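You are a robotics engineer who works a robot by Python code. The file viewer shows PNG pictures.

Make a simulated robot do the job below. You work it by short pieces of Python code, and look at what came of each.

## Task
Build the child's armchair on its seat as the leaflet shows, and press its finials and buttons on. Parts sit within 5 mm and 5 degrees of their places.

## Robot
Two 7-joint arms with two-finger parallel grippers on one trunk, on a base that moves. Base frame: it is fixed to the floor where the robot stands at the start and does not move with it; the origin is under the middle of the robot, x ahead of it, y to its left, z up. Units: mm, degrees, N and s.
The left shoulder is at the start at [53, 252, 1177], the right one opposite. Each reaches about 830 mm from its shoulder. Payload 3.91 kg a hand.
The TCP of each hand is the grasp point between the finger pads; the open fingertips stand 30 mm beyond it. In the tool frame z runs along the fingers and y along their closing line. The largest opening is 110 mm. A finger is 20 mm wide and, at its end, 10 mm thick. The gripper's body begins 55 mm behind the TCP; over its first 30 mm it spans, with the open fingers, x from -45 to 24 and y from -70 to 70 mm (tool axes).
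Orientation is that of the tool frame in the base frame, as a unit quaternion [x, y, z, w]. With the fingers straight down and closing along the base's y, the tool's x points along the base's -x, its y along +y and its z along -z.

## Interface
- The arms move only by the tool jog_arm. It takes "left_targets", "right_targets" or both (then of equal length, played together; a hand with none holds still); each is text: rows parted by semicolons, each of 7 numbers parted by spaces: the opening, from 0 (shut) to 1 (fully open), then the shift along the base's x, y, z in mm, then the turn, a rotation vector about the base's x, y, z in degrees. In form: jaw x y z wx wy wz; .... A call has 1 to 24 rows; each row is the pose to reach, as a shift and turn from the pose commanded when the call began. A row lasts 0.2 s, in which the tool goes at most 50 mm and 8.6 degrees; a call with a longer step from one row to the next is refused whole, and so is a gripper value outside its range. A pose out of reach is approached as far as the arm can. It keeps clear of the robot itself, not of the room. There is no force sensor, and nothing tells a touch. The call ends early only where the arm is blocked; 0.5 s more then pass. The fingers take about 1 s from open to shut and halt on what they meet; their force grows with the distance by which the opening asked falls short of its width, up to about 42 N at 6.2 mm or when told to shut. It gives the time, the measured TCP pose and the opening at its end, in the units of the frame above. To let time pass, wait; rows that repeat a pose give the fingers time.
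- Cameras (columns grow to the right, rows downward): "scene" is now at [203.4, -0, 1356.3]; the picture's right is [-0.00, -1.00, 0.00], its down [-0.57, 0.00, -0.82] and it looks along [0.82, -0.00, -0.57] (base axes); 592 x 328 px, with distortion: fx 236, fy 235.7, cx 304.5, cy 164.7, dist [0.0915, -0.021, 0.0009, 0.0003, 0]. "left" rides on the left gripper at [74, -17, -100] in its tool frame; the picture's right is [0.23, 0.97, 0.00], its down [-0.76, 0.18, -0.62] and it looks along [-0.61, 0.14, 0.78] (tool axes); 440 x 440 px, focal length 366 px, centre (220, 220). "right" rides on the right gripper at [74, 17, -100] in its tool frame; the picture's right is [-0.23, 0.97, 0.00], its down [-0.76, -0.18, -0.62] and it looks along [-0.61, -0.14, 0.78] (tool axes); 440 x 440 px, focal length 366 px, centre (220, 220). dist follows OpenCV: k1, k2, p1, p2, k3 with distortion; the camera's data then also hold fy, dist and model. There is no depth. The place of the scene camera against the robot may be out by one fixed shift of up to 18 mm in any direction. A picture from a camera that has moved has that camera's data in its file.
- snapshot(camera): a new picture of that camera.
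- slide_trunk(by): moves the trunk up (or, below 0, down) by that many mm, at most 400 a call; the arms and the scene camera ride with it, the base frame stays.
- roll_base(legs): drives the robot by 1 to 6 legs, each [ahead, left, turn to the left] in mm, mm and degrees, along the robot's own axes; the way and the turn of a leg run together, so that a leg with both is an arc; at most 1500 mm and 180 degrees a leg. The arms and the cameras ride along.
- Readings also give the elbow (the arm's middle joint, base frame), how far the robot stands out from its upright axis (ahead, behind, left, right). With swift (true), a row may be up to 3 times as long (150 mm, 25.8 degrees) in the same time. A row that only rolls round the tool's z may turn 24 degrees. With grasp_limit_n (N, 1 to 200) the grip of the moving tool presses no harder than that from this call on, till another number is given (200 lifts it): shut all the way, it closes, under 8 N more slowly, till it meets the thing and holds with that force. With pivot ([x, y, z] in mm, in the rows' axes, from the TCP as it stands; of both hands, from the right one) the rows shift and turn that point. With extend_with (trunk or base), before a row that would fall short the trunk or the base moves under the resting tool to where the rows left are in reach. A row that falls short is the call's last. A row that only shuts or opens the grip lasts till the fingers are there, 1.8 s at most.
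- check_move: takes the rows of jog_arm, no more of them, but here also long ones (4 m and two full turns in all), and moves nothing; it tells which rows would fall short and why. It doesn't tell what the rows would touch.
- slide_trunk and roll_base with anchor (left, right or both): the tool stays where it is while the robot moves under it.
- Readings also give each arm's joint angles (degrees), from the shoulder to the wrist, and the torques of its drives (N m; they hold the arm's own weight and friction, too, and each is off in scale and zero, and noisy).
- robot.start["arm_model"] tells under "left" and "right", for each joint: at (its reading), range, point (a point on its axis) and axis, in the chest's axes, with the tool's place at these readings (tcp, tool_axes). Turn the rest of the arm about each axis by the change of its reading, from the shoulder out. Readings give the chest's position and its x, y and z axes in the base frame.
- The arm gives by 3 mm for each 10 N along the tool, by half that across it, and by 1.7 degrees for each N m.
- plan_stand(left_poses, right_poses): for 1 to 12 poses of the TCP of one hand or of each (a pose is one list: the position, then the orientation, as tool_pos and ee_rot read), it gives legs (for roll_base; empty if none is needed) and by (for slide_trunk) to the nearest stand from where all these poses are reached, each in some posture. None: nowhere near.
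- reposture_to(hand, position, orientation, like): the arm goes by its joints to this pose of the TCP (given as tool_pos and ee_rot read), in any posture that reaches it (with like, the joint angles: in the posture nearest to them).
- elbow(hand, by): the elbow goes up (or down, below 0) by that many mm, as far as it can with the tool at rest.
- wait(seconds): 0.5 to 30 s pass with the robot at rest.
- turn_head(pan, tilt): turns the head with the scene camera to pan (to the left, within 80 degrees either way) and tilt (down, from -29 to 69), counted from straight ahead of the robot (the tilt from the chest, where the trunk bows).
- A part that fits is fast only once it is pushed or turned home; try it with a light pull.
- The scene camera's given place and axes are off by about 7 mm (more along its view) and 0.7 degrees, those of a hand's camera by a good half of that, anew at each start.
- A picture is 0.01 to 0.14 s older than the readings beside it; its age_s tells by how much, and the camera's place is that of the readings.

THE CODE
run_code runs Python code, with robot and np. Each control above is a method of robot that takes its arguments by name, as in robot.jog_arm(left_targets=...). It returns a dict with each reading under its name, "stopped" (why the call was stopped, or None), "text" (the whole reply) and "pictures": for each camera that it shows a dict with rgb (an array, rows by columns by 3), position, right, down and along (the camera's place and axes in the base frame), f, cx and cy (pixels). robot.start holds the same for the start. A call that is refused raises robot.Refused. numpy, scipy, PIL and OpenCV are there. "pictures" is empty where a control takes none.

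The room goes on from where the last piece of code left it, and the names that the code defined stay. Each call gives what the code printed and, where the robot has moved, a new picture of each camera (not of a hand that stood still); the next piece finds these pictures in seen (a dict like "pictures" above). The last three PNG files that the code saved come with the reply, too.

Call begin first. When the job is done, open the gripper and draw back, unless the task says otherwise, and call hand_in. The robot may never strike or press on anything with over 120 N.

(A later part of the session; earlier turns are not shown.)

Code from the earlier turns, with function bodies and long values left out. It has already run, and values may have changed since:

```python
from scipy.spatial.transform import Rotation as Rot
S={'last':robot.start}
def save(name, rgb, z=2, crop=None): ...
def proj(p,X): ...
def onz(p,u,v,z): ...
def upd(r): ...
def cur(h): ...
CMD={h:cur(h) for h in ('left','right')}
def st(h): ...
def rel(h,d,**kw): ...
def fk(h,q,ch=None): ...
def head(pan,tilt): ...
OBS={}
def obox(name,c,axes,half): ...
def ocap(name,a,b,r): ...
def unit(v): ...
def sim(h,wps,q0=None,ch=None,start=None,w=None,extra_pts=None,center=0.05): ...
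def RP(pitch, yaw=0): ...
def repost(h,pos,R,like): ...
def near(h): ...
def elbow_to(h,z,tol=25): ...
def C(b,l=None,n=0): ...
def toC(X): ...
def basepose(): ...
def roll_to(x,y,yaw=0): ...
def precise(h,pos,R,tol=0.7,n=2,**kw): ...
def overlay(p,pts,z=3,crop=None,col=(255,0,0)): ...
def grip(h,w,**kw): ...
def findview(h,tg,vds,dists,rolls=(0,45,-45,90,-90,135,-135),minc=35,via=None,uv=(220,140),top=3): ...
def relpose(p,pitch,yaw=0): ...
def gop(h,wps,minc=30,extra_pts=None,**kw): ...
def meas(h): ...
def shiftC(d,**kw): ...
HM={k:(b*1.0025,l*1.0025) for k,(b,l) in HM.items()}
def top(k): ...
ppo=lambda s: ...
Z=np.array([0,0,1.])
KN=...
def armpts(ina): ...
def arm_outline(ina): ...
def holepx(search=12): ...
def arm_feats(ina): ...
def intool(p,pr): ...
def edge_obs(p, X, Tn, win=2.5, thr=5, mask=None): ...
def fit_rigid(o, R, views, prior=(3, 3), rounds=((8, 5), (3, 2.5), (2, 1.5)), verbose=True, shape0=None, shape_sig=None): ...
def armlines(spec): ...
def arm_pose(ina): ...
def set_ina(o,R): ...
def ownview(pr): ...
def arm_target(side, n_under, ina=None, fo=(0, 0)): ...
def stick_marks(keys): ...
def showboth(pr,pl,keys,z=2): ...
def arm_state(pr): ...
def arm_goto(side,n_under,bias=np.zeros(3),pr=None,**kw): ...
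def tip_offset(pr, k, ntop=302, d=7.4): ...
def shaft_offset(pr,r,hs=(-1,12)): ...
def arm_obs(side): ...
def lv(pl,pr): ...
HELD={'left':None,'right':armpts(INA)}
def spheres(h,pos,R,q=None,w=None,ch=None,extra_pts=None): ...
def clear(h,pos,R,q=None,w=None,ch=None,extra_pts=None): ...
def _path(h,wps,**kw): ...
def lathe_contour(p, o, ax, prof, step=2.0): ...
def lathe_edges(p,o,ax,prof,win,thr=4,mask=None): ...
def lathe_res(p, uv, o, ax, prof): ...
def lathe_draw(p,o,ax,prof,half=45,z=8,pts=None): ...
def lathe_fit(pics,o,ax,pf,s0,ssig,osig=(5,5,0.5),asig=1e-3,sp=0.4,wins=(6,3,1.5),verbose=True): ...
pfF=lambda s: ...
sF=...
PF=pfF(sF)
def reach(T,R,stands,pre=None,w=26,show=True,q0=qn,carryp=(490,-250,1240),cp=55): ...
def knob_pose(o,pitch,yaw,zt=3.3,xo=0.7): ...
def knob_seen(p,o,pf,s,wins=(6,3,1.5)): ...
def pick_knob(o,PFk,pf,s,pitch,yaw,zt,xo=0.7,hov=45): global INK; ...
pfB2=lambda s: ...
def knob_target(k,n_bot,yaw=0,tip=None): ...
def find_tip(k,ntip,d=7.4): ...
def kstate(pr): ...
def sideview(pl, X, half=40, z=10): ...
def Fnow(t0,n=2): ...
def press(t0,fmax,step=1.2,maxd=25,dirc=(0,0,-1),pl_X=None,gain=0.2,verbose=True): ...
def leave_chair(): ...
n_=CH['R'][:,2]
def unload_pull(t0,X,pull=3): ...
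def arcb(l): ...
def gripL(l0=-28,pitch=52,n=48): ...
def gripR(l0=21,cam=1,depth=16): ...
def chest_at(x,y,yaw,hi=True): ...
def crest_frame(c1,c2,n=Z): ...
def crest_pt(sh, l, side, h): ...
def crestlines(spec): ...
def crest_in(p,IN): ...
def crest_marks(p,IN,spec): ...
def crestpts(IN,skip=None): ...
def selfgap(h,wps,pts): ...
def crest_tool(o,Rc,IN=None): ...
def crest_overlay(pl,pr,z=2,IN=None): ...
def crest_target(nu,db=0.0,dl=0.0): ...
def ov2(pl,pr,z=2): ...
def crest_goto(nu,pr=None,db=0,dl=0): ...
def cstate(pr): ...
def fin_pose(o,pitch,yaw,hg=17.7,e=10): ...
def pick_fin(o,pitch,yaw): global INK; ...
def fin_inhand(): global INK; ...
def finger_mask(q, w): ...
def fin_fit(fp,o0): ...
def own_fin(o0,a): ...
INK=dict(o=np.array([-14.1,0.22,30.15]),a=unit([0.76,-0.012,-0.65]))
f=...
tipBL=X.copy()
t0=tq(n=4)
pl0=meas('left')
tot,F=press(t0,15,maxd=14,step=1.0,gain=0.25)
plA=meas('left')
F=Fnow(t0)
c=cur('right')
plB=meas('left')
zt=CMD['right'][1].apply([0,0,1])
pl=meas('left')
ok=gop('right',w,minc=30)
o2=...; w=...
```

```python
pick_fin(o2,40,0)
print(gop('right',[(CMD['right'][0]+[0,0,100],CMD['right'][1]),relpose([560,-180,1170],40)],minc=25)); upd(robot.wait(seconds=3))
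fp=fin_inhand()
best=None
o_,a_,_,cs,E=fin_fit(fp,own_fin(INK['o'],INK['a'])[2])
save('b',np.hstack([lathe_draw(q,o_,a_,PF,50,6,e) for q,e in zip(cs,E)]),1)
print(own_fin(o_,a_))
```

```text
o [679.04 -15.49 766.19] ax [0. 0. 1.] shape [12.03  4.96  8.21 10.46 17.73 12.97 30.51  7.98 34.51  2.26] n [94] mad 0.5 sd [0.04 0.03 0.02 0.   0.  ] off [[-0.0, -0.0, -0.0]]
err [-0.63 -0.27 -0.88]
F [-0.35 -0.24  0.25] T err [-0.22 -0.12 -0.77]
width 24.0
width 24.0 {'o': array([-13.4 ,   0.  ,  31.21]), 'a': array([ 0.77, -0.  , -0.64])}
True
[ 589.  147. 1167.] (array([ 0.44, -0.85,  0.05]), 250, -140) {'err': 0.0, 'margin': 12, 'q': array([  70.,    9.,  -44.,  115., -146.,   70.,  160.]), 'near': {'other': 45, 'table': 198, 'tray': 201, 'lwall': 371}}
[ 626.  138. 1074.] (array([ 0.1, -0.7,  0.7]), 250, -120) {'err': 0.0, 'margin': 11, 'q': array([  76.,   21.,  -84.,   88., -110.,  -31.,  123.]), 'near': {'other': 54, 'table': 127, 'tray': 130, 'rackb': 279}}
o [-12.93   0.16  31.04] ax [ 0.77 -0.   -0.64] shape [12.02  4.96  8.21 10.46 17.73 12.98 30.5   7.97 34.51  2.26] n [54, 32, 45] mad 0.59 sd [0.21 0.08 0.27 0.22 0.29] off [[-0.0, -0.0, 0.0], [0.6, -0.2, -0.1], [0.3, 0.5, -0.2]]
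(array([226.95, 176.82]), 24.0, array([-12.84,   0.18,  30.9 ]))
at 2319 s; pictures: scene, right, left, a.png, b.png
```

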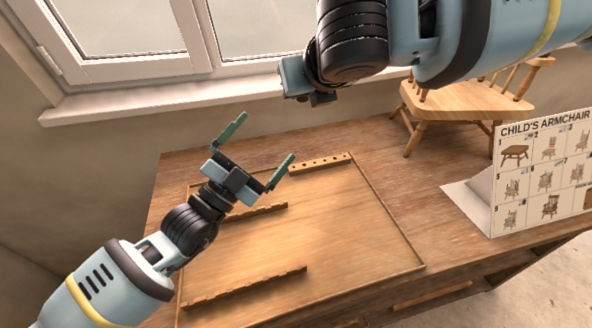

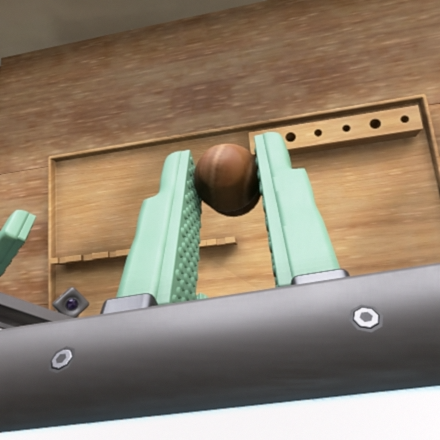

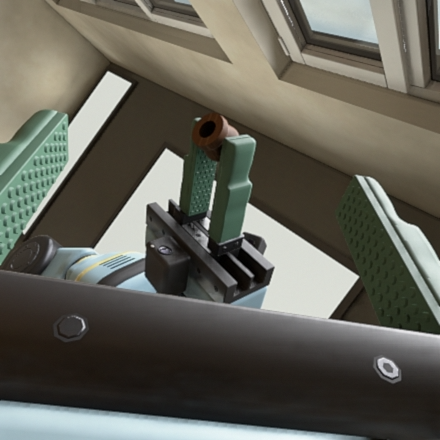

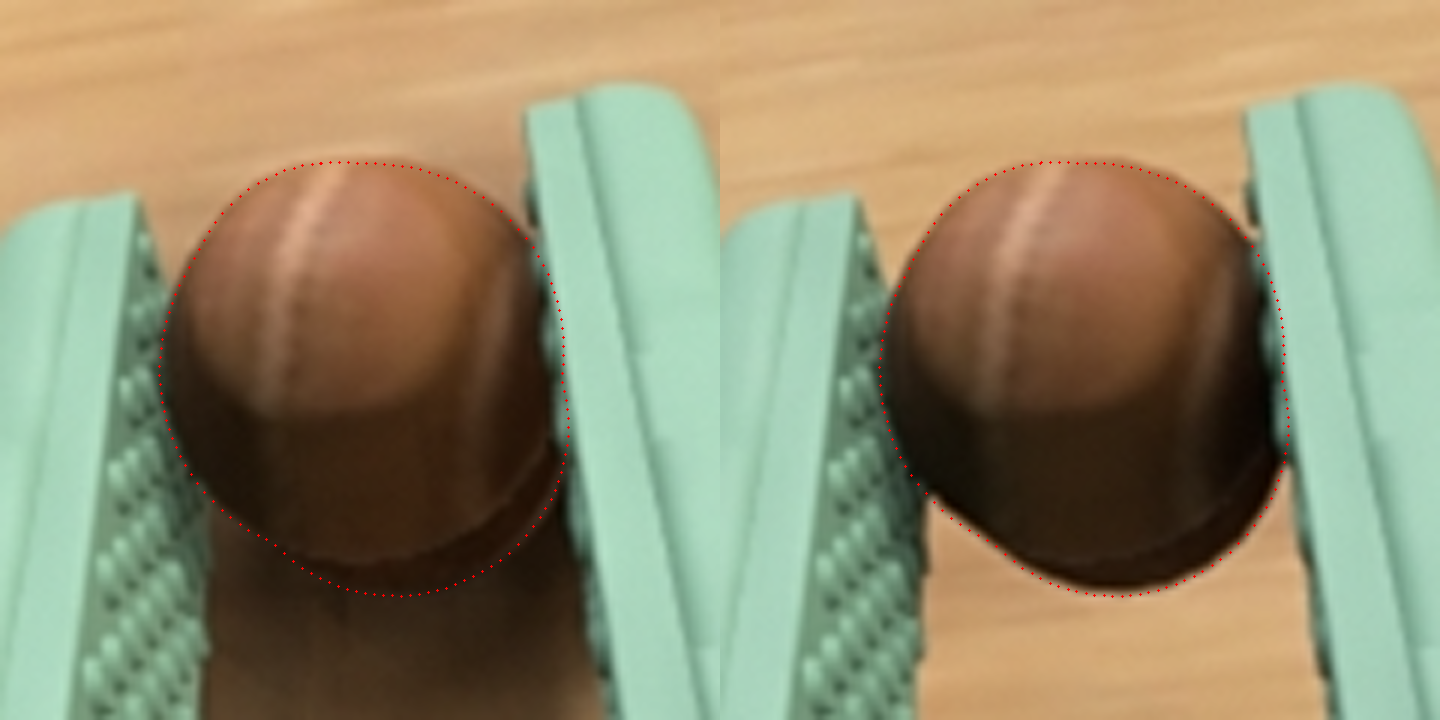

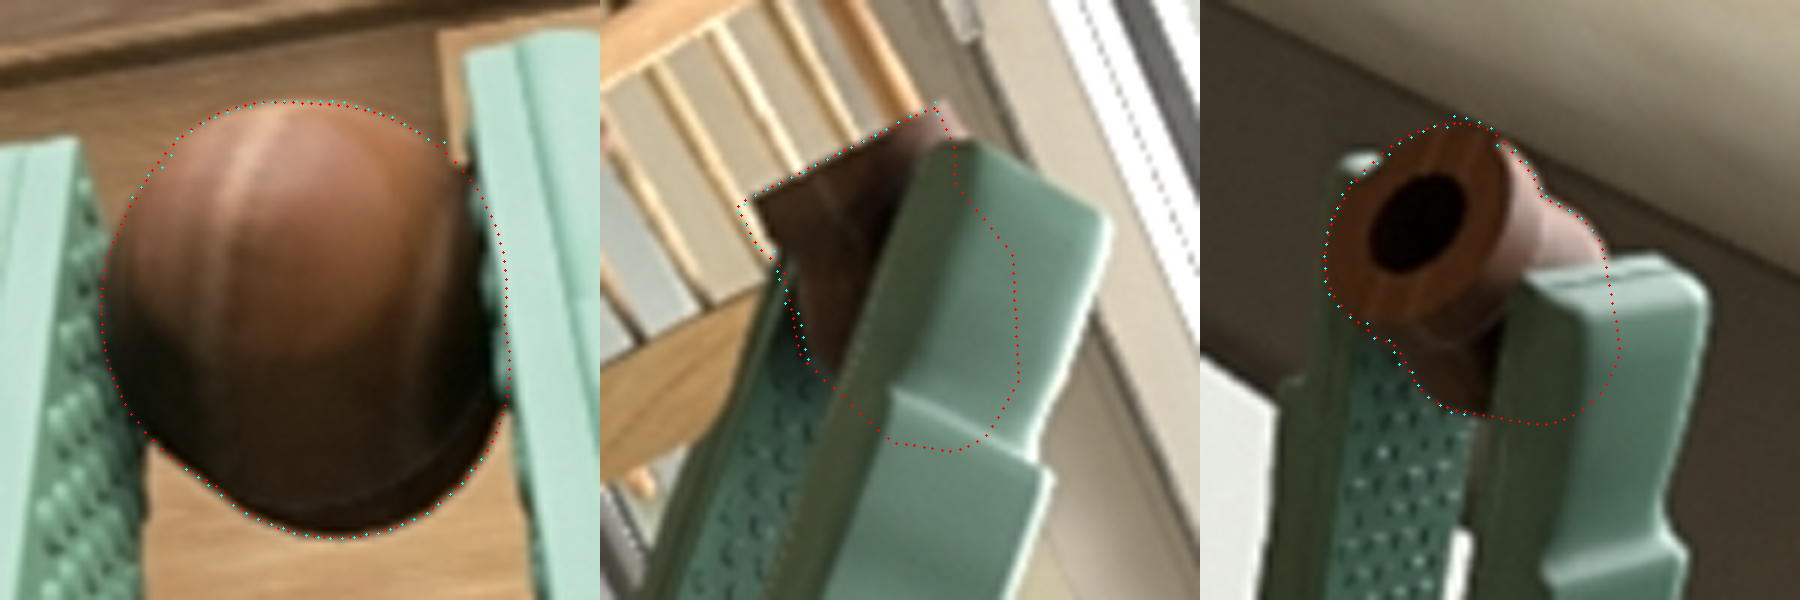

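```python
INK=dict(o=np.array([-12.85,0.17,30.95]),a=unit([0.768,0,-0.641]))
print(gop('left',[(CMD['left'][0]+[-40,110,30],CMD['left'][1]),relpose([480,290,1170],45)],minc=30))
ok=gop('right',[relpose([520,-250,1280],40)],minc=30); elbow_to('right',1260); st('right'); st('left'); print(S['last']['right_elbow'],S['last']['left_elbow'])
if ok:
    roll_to(100,-520,18); head(-35,10); print(basepose())
    print(own_fin(INK['o'],INK['a']))
    T,R=knob_target('BR',312,10)
    w=[(T-f*90+[0,0,25],R),(T-f*33,R)]; print(sim('right',w+[(T,R)],extra_pts=HELD['right']))
    if gop('right',w,extra_pts=HELD['right'],minc=9,step=30):
        st('right'); pr,X=find_tip('BR',301.5); of=own_fin(INK['o'],INK['a']); print(of)
        save('a',overlay(pr,[top('BR')]+([X] if X is not None else []),4,(130,40,330,240)),1)
```

```text
REFUSED {'err': 406.1, 'margin': 0, 'q': array([ 170.,   22., -147.,  140., -164.,  -29.,  172.]), 'near': {'other': 107, 'tray': 173, 'table': 177, 'rackb': 301}}
False
right pos [ 602.8  -31.4 1280. ] cmd [ 602.84  -33.02 1280.  ] angerr [-0.01 -0.05 -0.16] w 24.0 q [145.7, 54.6, -98.9, 117.7, 74.4, -76.8, -114.5]
left pos [ 625.8  136.1 1073.6] cmd [ 626.4   137.59 1073.93] angerr [ 0.03  0.12 -0.03] w 109.7 q [63.0, 17.3, -64.4, 88.3, -140.5, -19.0, 141.3]
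[299.1, -289.1, 1337.6] [370.8, 544.3, 985.5]
base [103.9, -515.3, 18.4] None []
[ 103.9  -515.3    18.17]
(array([226.94, 176.92]), 24.0, array([-13.01,   0.12,  31.1 ]))
{'err': 0.0, 'margin': 22, 'q': array([ 128.,   46.,  -86.,   62.,   64.,  -81., -135.]), 'near': {'BR': 2, 'crest0': 21, 'crest1': 31, 'S5': 64}}
right pos [ 857.2 -749.4 1282.4] cmd [ 857.02 -751.01 1283.42] angerr [-0.18  0.    0.03] w 24.0 q [139.9, 49.3, -103.8, 72.7, 72.4, -78.8, -126.8]
tip [   7.1  -125.33  301.5 ] (array([225.93, 124.9 ]), 0.75, np.float64(0.9433152560326667))
(array([226.79, 176.91]), 24.0, array([-12.87,   0.09,  30.9 ]))
at 2341 s; pictures: scene, right, left, a.png
```

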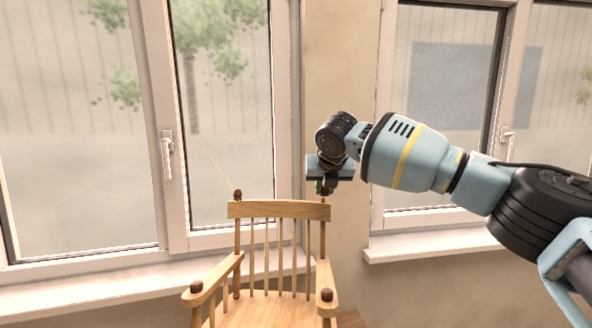

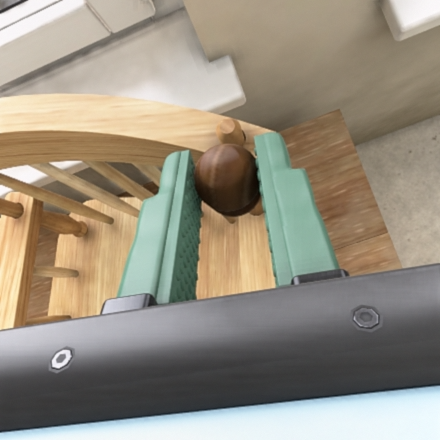

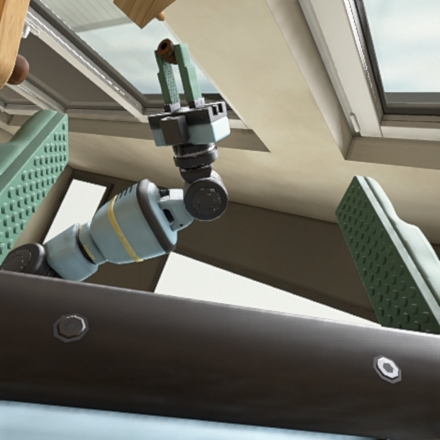

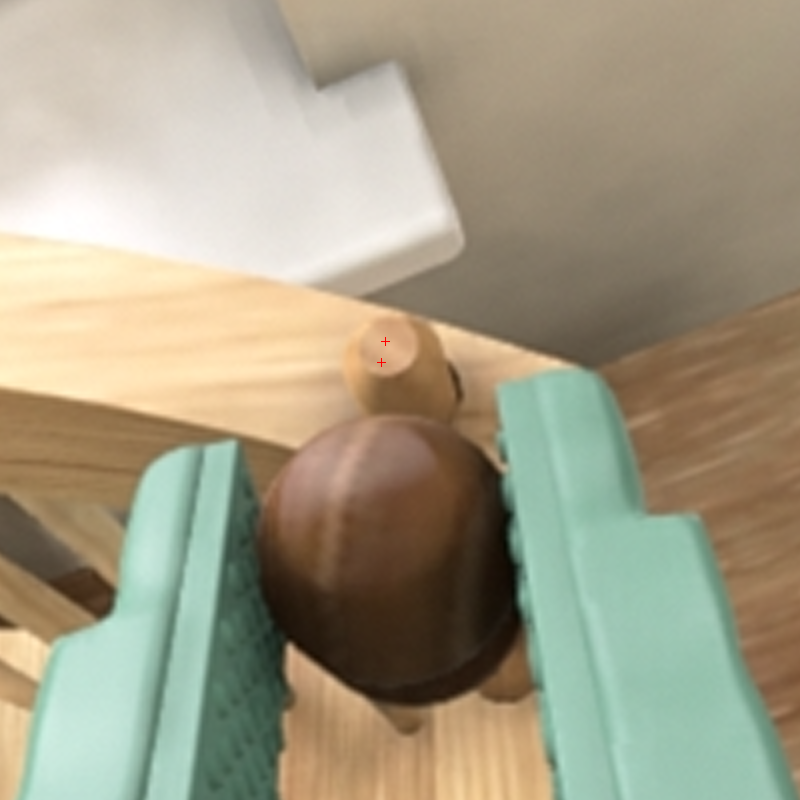

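```python
print('now',near('left'),near('right')); st('left')
qL=np.array(S['last']['left_joint angles']); b=basepose(); Rb=Rot.from_euler('z',b[2],degrees=True)
Tl_,Rl_=cur('left'); rl=(Rb.inv().apply(Tl_-[b[0],b[1],0]),Rb.inv()*Rl_)
for (x,y,yw) in [(100,-300,0),(100,-400,0),(100,-450,0),(100,-480,0),(100,-520,0),(102,-518,6),(103,-516,12),(104,-515,18)]:
    Rz=Rot.from_euler('z',yw,degrees=True); c=clear('left',np.array([x,y,0])+Rz.apply(rl[0]),Rz*rl[1],qL,None,chest_at(x,y,yw)); print((x,y,yw),sorted(c.items(),key=lambda a:a[1])[:3])
print(fk('left',qL)[2])
head(-10,45); ps_=robot.snapshot(camera='scene')['pictures']['scene']
_,c,ax,hf=OBS['leaf']; cor=[c+ax[0]*hf[0]*i+ax[1]*hf[1]*j for i in (-1,1) for j in (-1,1)]; print(np.round(cor))
save('a',ps_['rgb'],3)
```

```text
now {'leaf': -12, 'seat': 81, 'armL': 115} {'BR': 33, 'crest0': 34, 'crest1': 48}
left pos [ 641.6 -419.5 1073.8] cmd [ 641.3 -420.2 1074.3] angerr [-0.14  0.14 -0.01] w 109.7 q [63.0, 17.3, -64.3, 88.5, -140.5, -18.8, 141.3]
(100, -300, 0) [('leaf', 31), ('seat', 97), ('armL', 123)]
(100, -400, 0) [('leaf', -11), ('seat', 50), ('armL', 97)]
(100, -450, 0) [('leaf', -23), ('seat', 31), ('armR', 101)]
(100, -480, 0) [('leaf', -29), ('seat', 19), ('armR', 79)]
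(100, -520, 0) [('leaf', -47), ('seat', 4), ('armR', 61)]
(102, -518, 6) [('leaf', -34), ('seat', 29), ('armR', 85)]
(103, -516, 12) [('leaf', -23), ('seat', 60), ('armL', 94)]
(104, -515, 18) [('leaf', -12), ('seat', 81), ('armL', 114)]
[[  85.78 -326.66 1208.73]
 [  63.95 -260.15 1208.73]
 [ 118.42 -211.03 1140.99]
 [ 267.82 -116.23  986.49]
 [ 357.73 -164.78  975.62]
 [ 515.28 -300.42  995.89]
 [ 551.78 -334.83 1018.47]]
[[ 386. -393.  757.]
 [ 545. -404. 1023.]
 [ 360. -824.  757.]
 [ 519. -835. 1023.]]
at 2343 s; pictures: scene, a.png
```

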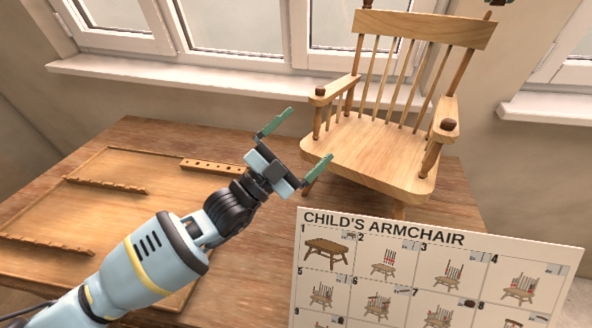

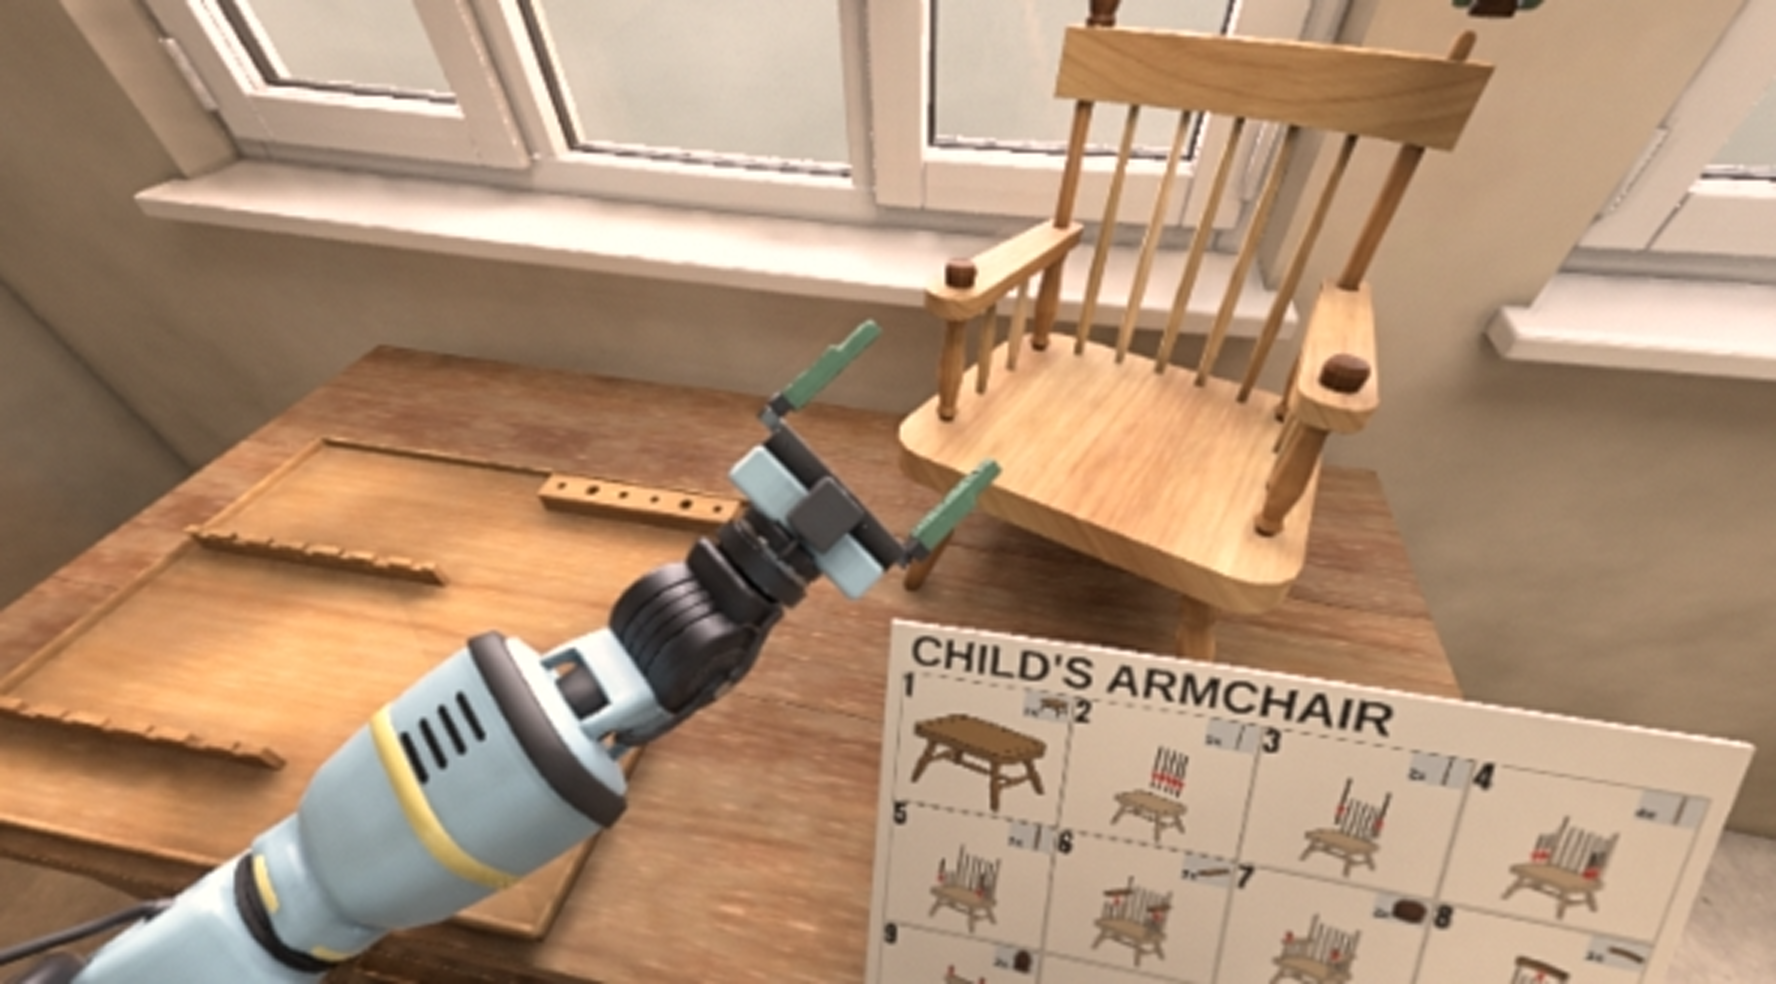

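```python
for uv in ((893/3-0.33,620/3-0.33),(1754/3-0.33,746/3-0.33)): print(onz(ps_,*uv,1023))
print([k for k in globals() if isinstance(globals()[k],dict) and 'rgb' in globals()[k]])
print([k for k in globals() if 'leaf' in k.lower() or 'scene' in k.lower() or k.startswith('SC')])
s0=robot.start['pictures']['scene']; print(s0['position'],np.round(proj(s0,np.array(cor)),1))
save('a',overlay(ps_,cor+[C(k,0) for k in HM]+[top('BR'),top('BL')],3),1); save('b',overlay(s0,cor,3),1)
```

```text
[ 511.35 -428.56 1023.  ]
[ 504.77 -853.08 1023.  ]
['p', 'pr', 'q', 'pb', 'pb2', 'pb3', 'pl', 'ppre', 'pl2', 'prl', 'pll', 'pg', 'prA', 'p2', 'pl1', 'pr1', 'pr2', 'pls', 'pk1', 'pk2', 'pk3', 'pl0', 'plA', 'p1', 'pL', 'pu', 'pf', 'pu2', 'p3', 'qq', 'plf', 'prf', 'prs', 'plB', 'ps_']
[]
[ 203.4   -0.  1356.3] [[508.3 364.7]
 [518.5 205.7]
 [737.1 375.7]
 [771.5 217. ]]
at 2343 s; pictures: a.png, b.png
```

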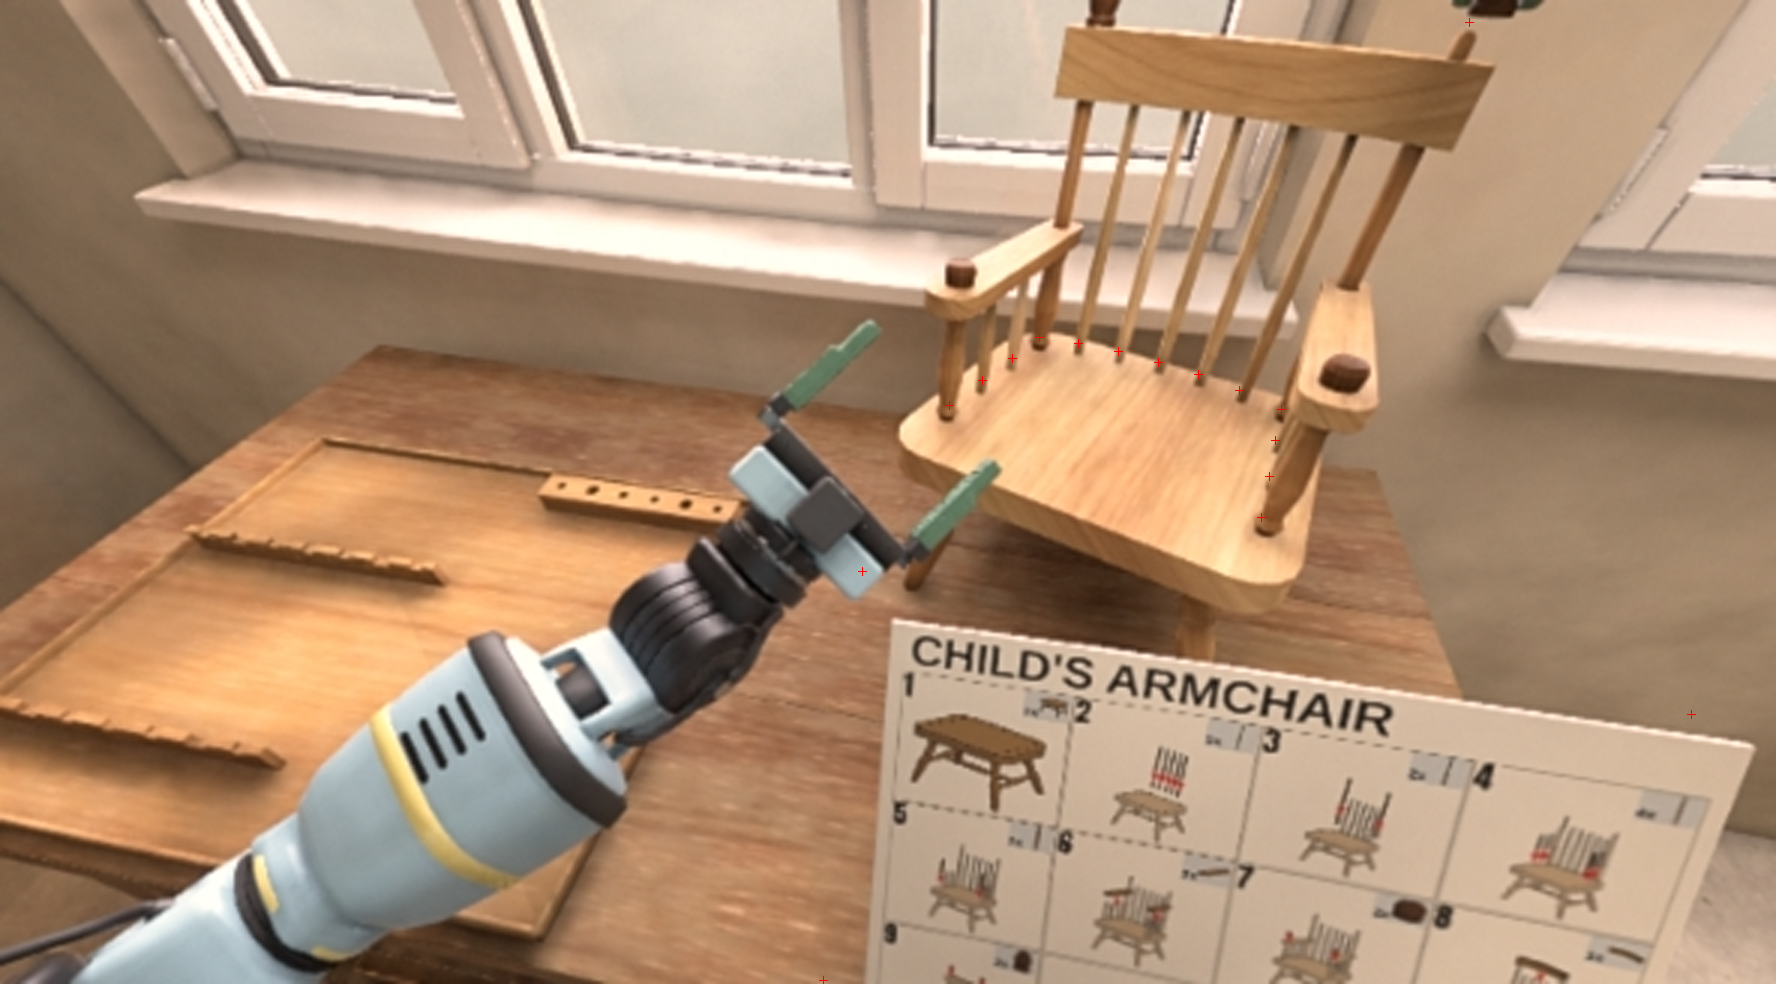

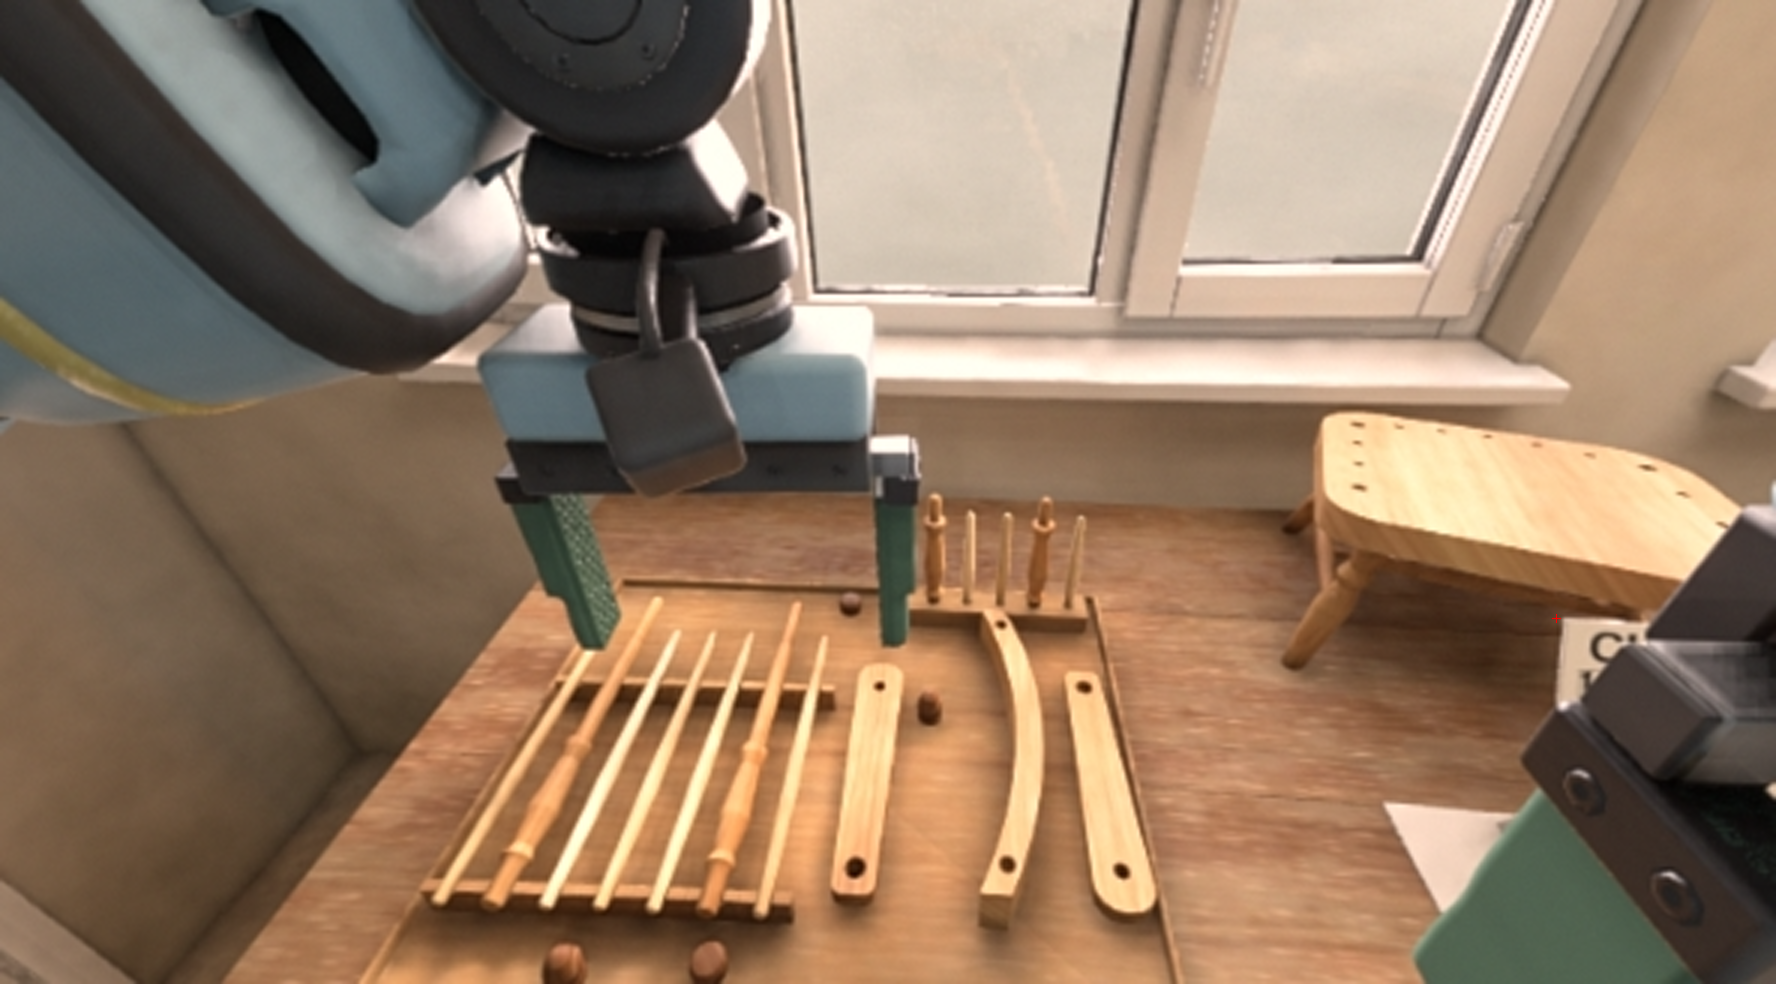

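```python
OBS_leaf0=OBS['leaf']; cor0=np.array(cor)
ang=np.radians(2.6); Rz=Rot.from_euler('z',2.6,degrees=True); obox('leaf',c+[-16,-21,0],Rz.apply(ax),hf)
print(near('left')); Tl_,Rl_=CMD['left']; print('left camera at',Tl_+Rl_.apply([82,-17,-112]))
for dv in ([0,40,10],[0,100,40],[-10,160,110]): print(dv,sim('left',[(Tl_+dv,Rl_)]))
print([ (np.round(dv),clear('left',Tl_+dv,Rl_)['leaf']) for dv in np.linspace(0,1,6)[:,None]*[0,100,40]])
```

```text
{'leaf': 6, 'seat': 81, 'armL': 115}
left camera at [ 620.68 -334.28  965.9 ]
[0, 40, 10] {'err': 0.0, 'margin': 35, 'q': array([  73.,   25.,  -75.,   90., -122.,  -26.,  133.]), 'near': {'leaf': 19, 'seat': 90, 'armL': 125, 'butL': 141}}
[0, 100, 40] {'err': 0.0, 'margin': 34, 'q': array([  84.,   34.,  -85.,   92., -115.,  -32.,  138.]), 'near': {'leaf': 23, 'seat': 95, 'armL': 128, 'butL': 144}}
[-10, 160, 110] {'err': 0.0, 'margin': 27, 'q': array([  97.,   43.,  -92.,   97., -111.,  -33.,  145.]), 'near': {'leaf': 23, 'seat': 100, 'armL': 129, 'butL': 146}}
[(array([0., 0., 0.]), 5), (array([ 0., 20.,  8.]), 19), (array([ 0., 40., 16.]), 37), (array([ 0., 60., 24.]), 56), (array([ 0., 80., 32.]), 75), (array([  0., 100.,  40.]), 94)]
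at 2343 s; pictures: none, as the robot has not moved
```

```python
ok=gop('left',[(Tl_+[0,100,40],Rl_),(Tl_+[-10,200,130],Rl_),(Tl_+[-30,330,170],Rl_)],minc=15,step=20); print(ok,near('left')); st('left')
if ok:
    Tp,Rp=relpose([470,290,1220],45); print(Tp)
    repost('left',Tp,Rp,[110,62,-65,130,66,-88,-116]); print(near('left'),near('right'))
    ps2=robot.snapshot(camera='scene')['pictures']['scene']
    for uv in ((893/3-0.33,620/3-0.33),): print(onz(ps2,*uv,1023))
    save('a',overlay(ps2,list(cor0),3),1)
```

```text
REFUSED {'err': 2.9, 'margin': 0, 'q': array([ 124.,   53., -122.,   85., -118.,  -54.,  172.]), 'near': {'leaf': 23, 'seat': 95, 'armL': 128, 'butL': 144}}
False {'leaf': 6, 'seat': 81, 'armL': 115}
left pos [ 641.6 -419.5 1073.7] cmd [ 641.3 -420.2 1074.3] angerr [-0.14  0.14 -0.01] w 109.7 q [63.0, 17.3, -64.3, 88.5, -140.5, -18.8, 141.3]
at 2343 s; pictures: none, as the robot has not moved
```

```python
ok=gop('left',[(Tl_+[0,100,40],Rl_),(Tl_+[-10,200,130],Rl_)],minc=15,step=20); print(ok,near('left')); st('left')
assert ok
Rm_=Rot.from_euler('z',0,degrees=True)
w=[(Tl_+[-40,330,150],Rot.from_rotvec(0.3*(RP(45,18)*Rl_.inv()).as_rotvec())*Rl_)]; print(sim('left',w))
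ok=gop('left',w,minc=60); print(ok,near('left')); st('left')
ps2=robot.snapshot(camera='scene')['pictures']['scene']; save('a',overlay(ps2,list(cor0),3),1)
```

```text
True {'armL': 219, 'leaf': 220, 'butL': 238}
left pos [ 631.7 -218.8 1204.1] cmd [ 631.3 -220.2 1204.3] angerr [-0.1   0.18 -0.01] w 109.7 q [91.6, 46.6, -80.8, 94.9, -127.9, -29.4, 162.5]
{'err': 0.4, 'margin': 0, 'q': array([ 147.,   48., -146.,   85., -140.,  -47.,  172.]), 'near': {'leaf': 234, 'armL': 235, 'seat': 253, 'butL': 254}}
True {'leaf': 339, 'seat': 350, 'armL': 355}
left pos [ 600.   -90.7 1225.1] cmd [ 601.3  -90.2 1224.3] angerr [-0.   -0.16  0.13] w 109.7 q [144.3, 48.4, -144.8, 84.5, -140.9, -46.6, 172.3]
at 2348 s; pictures: scene, left, a.png
```

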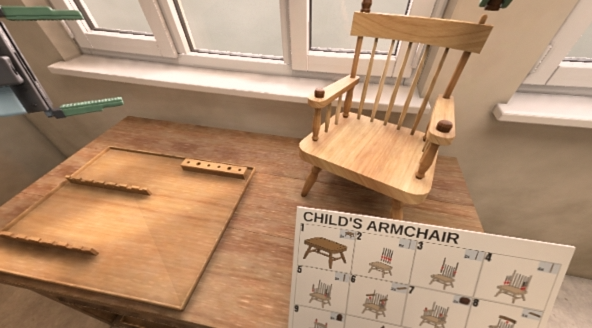

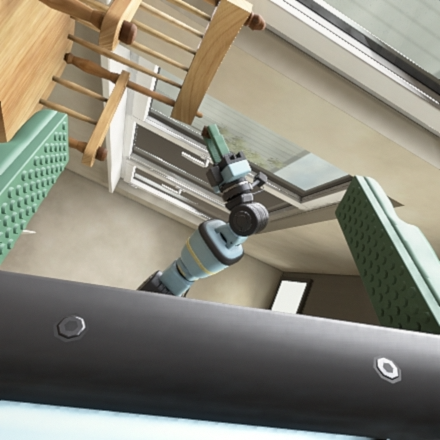

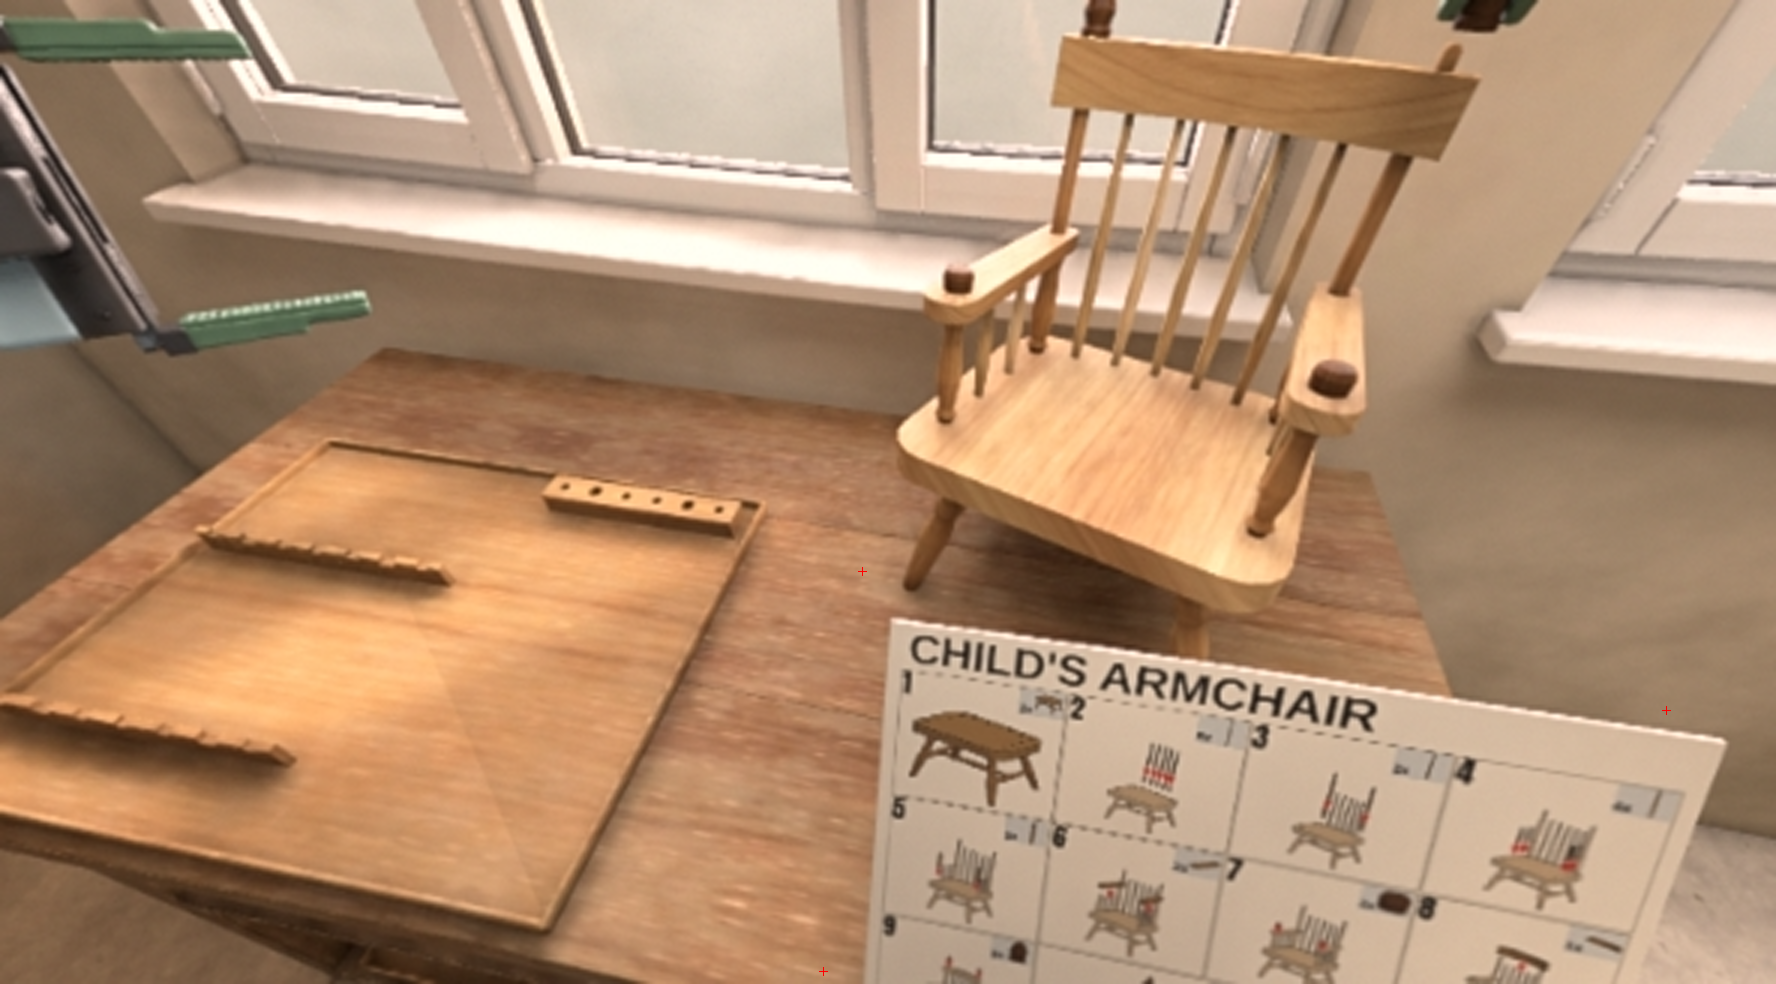

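```python
Tp,Rp=relpose([480,300,1230],45); print(Tp)
repost('left',Tp,Rp,[110,62,-65,130,66,-88,-116]); print(near('left'),near('right')); st('right')
tg=np.array([520,-430,940.])
vds=[[np.cos(np.radians(a)),np.sin(np.radians(a)),e] for a in (-50,-70,-90,-110) for e in (-0.8,-1.3)]
o1=findview('left',tg,vds,[430,500],rolls=(-120,-90,-60,-30,0),minc=80,top=6)
```

```text
[ 466.38  -80.55 1230.  ]
None []
left pos [ 465.5  -80.2 1231.2] cmd [ 465.5  -80.2 1231.2] angerr [0. 0. 0.] w 109.7 q [108.0, 64.2, -62.4, 126.1, 68.3, -90.5, -122.5]
{'leaf': 337, 'seat': 415, 'armL': 418} {'BR': 33, 'crest0': 34, 'crest1': 48}
right pos [ 858.4 -751.1 1284.6] cmd [ 857.02 -751.01 1283.42] angerr [-0.18  0.    0.03] w 24.0 q [137.4, 48.9, -104.9, 72.1, 72.5, -77.2, -126.4]
[ 577. -219. 1250.] (array([-0.34, -0.94, -1.3 ]), 500, -120) {'err': 0.0, 'margin': 22, 'q': array([ 117.,   32.,  -72.,   78.,  109.,  -93., -128.]), 'near': {'leaf': 273, 'armL': 282, 'butL': 294, 'AL': 301}}
[ 501. -145. 1189.] (array([ 0. , -1. , -0.8]), 500, -120) {'err': 0.0, 'margin': 21, 'q': array([ 104.,   56.,  -65.,  101.,  111.,  -81., -111.]), 'near': {'leaf': 284, 'armL': 347, 'seat': 353, 'tray': 364}}
[ 501. -213. 1250.] (array([ 0. , -1. , -1.3]), 500, -120) {'err': 0.0, 'margin': 21, 'q': array([119.,  45., -71., 103., 106., -89., -97.]), 'near': {'leaf': 272, 'armL': 331, 'butL': 345, 'AL': 351}}
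[ 581. -208. 1145.] (array([-0.34, -0.94, -0.8 ]), 430, -120) {'err': 0.0, 'margin': 21, 'q': array([ 101.,   36.,  -67.,   79.,  111.,  -86., -133.]), 'near': {'leaf': 216, 'armL': 243, 'seat': 254, 'butL': 262}}
[ 600. -156. 1189.] (array([-0.34, -0.94, -0.8 ]), 500, -120) {'err': 0.0, 'margin': 21, 'q': array([ 107.,   33.,  -66.,   64.,  113.,  -94., -141.]), 'near': {'armL': 278, 'leaf': 285, 'butL': 297, 'seat': 304}}
[ 562. -260. 1194.] (array([-0.34, -0.94, -1.3 ]), 430, -120) {'err': 0.0, 'margin': 21, 'q': array([ 112.,   33.,  -73.,   90.,  105.,  -86., -121.]), 'near': {'leaf': 203, 'armL': 248, 'butL': 261, 'AL': 268}}
at 2355 s; pictures: scene, left
```

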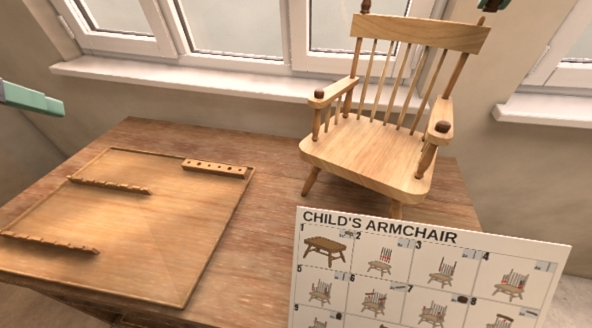

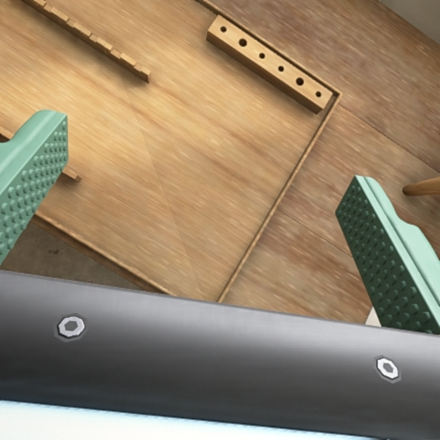

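```python
cp=[]
for tg,azs,es,ds in ((C(-70,0,60),(-45,-55),(-0.7,-0.5),(520,560)),(C(4,-60,230),(-60,-70),(-0.1,0.0),(480,520,560))):
    o1=findview('left',tg,[[np.cos(np.radians(a)),np.sin(np.radians(a)),e] for a in azs for e in es],ds,rolls=(-100,-80,-60,-30),minc=60,top=1)
    if o1 and gop('left',[(o1[0][1],o1[0][2])],minc=55): cp.append(meas('left'))
mk=[C(k,0) for k in HM]+[top('BR'),C('AL',145),C('AR',145),C(4,125.5,320.5)]
save('a',overlay(cp[0],mk,4,(0,0,440,300)),1); save('b',overlay(cp[-1],mk,4,(0,0,440,300)),1)
```

```text
[ 653. -357. 1242.] (array([ 0.57, -0.82, -0.7 ]), 520, -100) {'err': 0.0, 'margin': 20, 'q': array([112.,  20., -71.,  92.,  70., -69., -65.]), 'near': {'armL': 192, 'butL': 200, 'leaf': 204, 'AL': 205}}
[ 680. -332. 1220.] (array([ 0.5 , -0.87, -0.1 ]), 560, -100) {'err': 0.0, 'margin': 42, 'q': array([ 88.,  24., -53.,  96.,  62., -45., -73.]), 'near': {'armL': 145, 'butL': 160, 'AL': 167, 'ALv': 173}}
at 2360 s; pictures: scene, left, a.png, b.png
```

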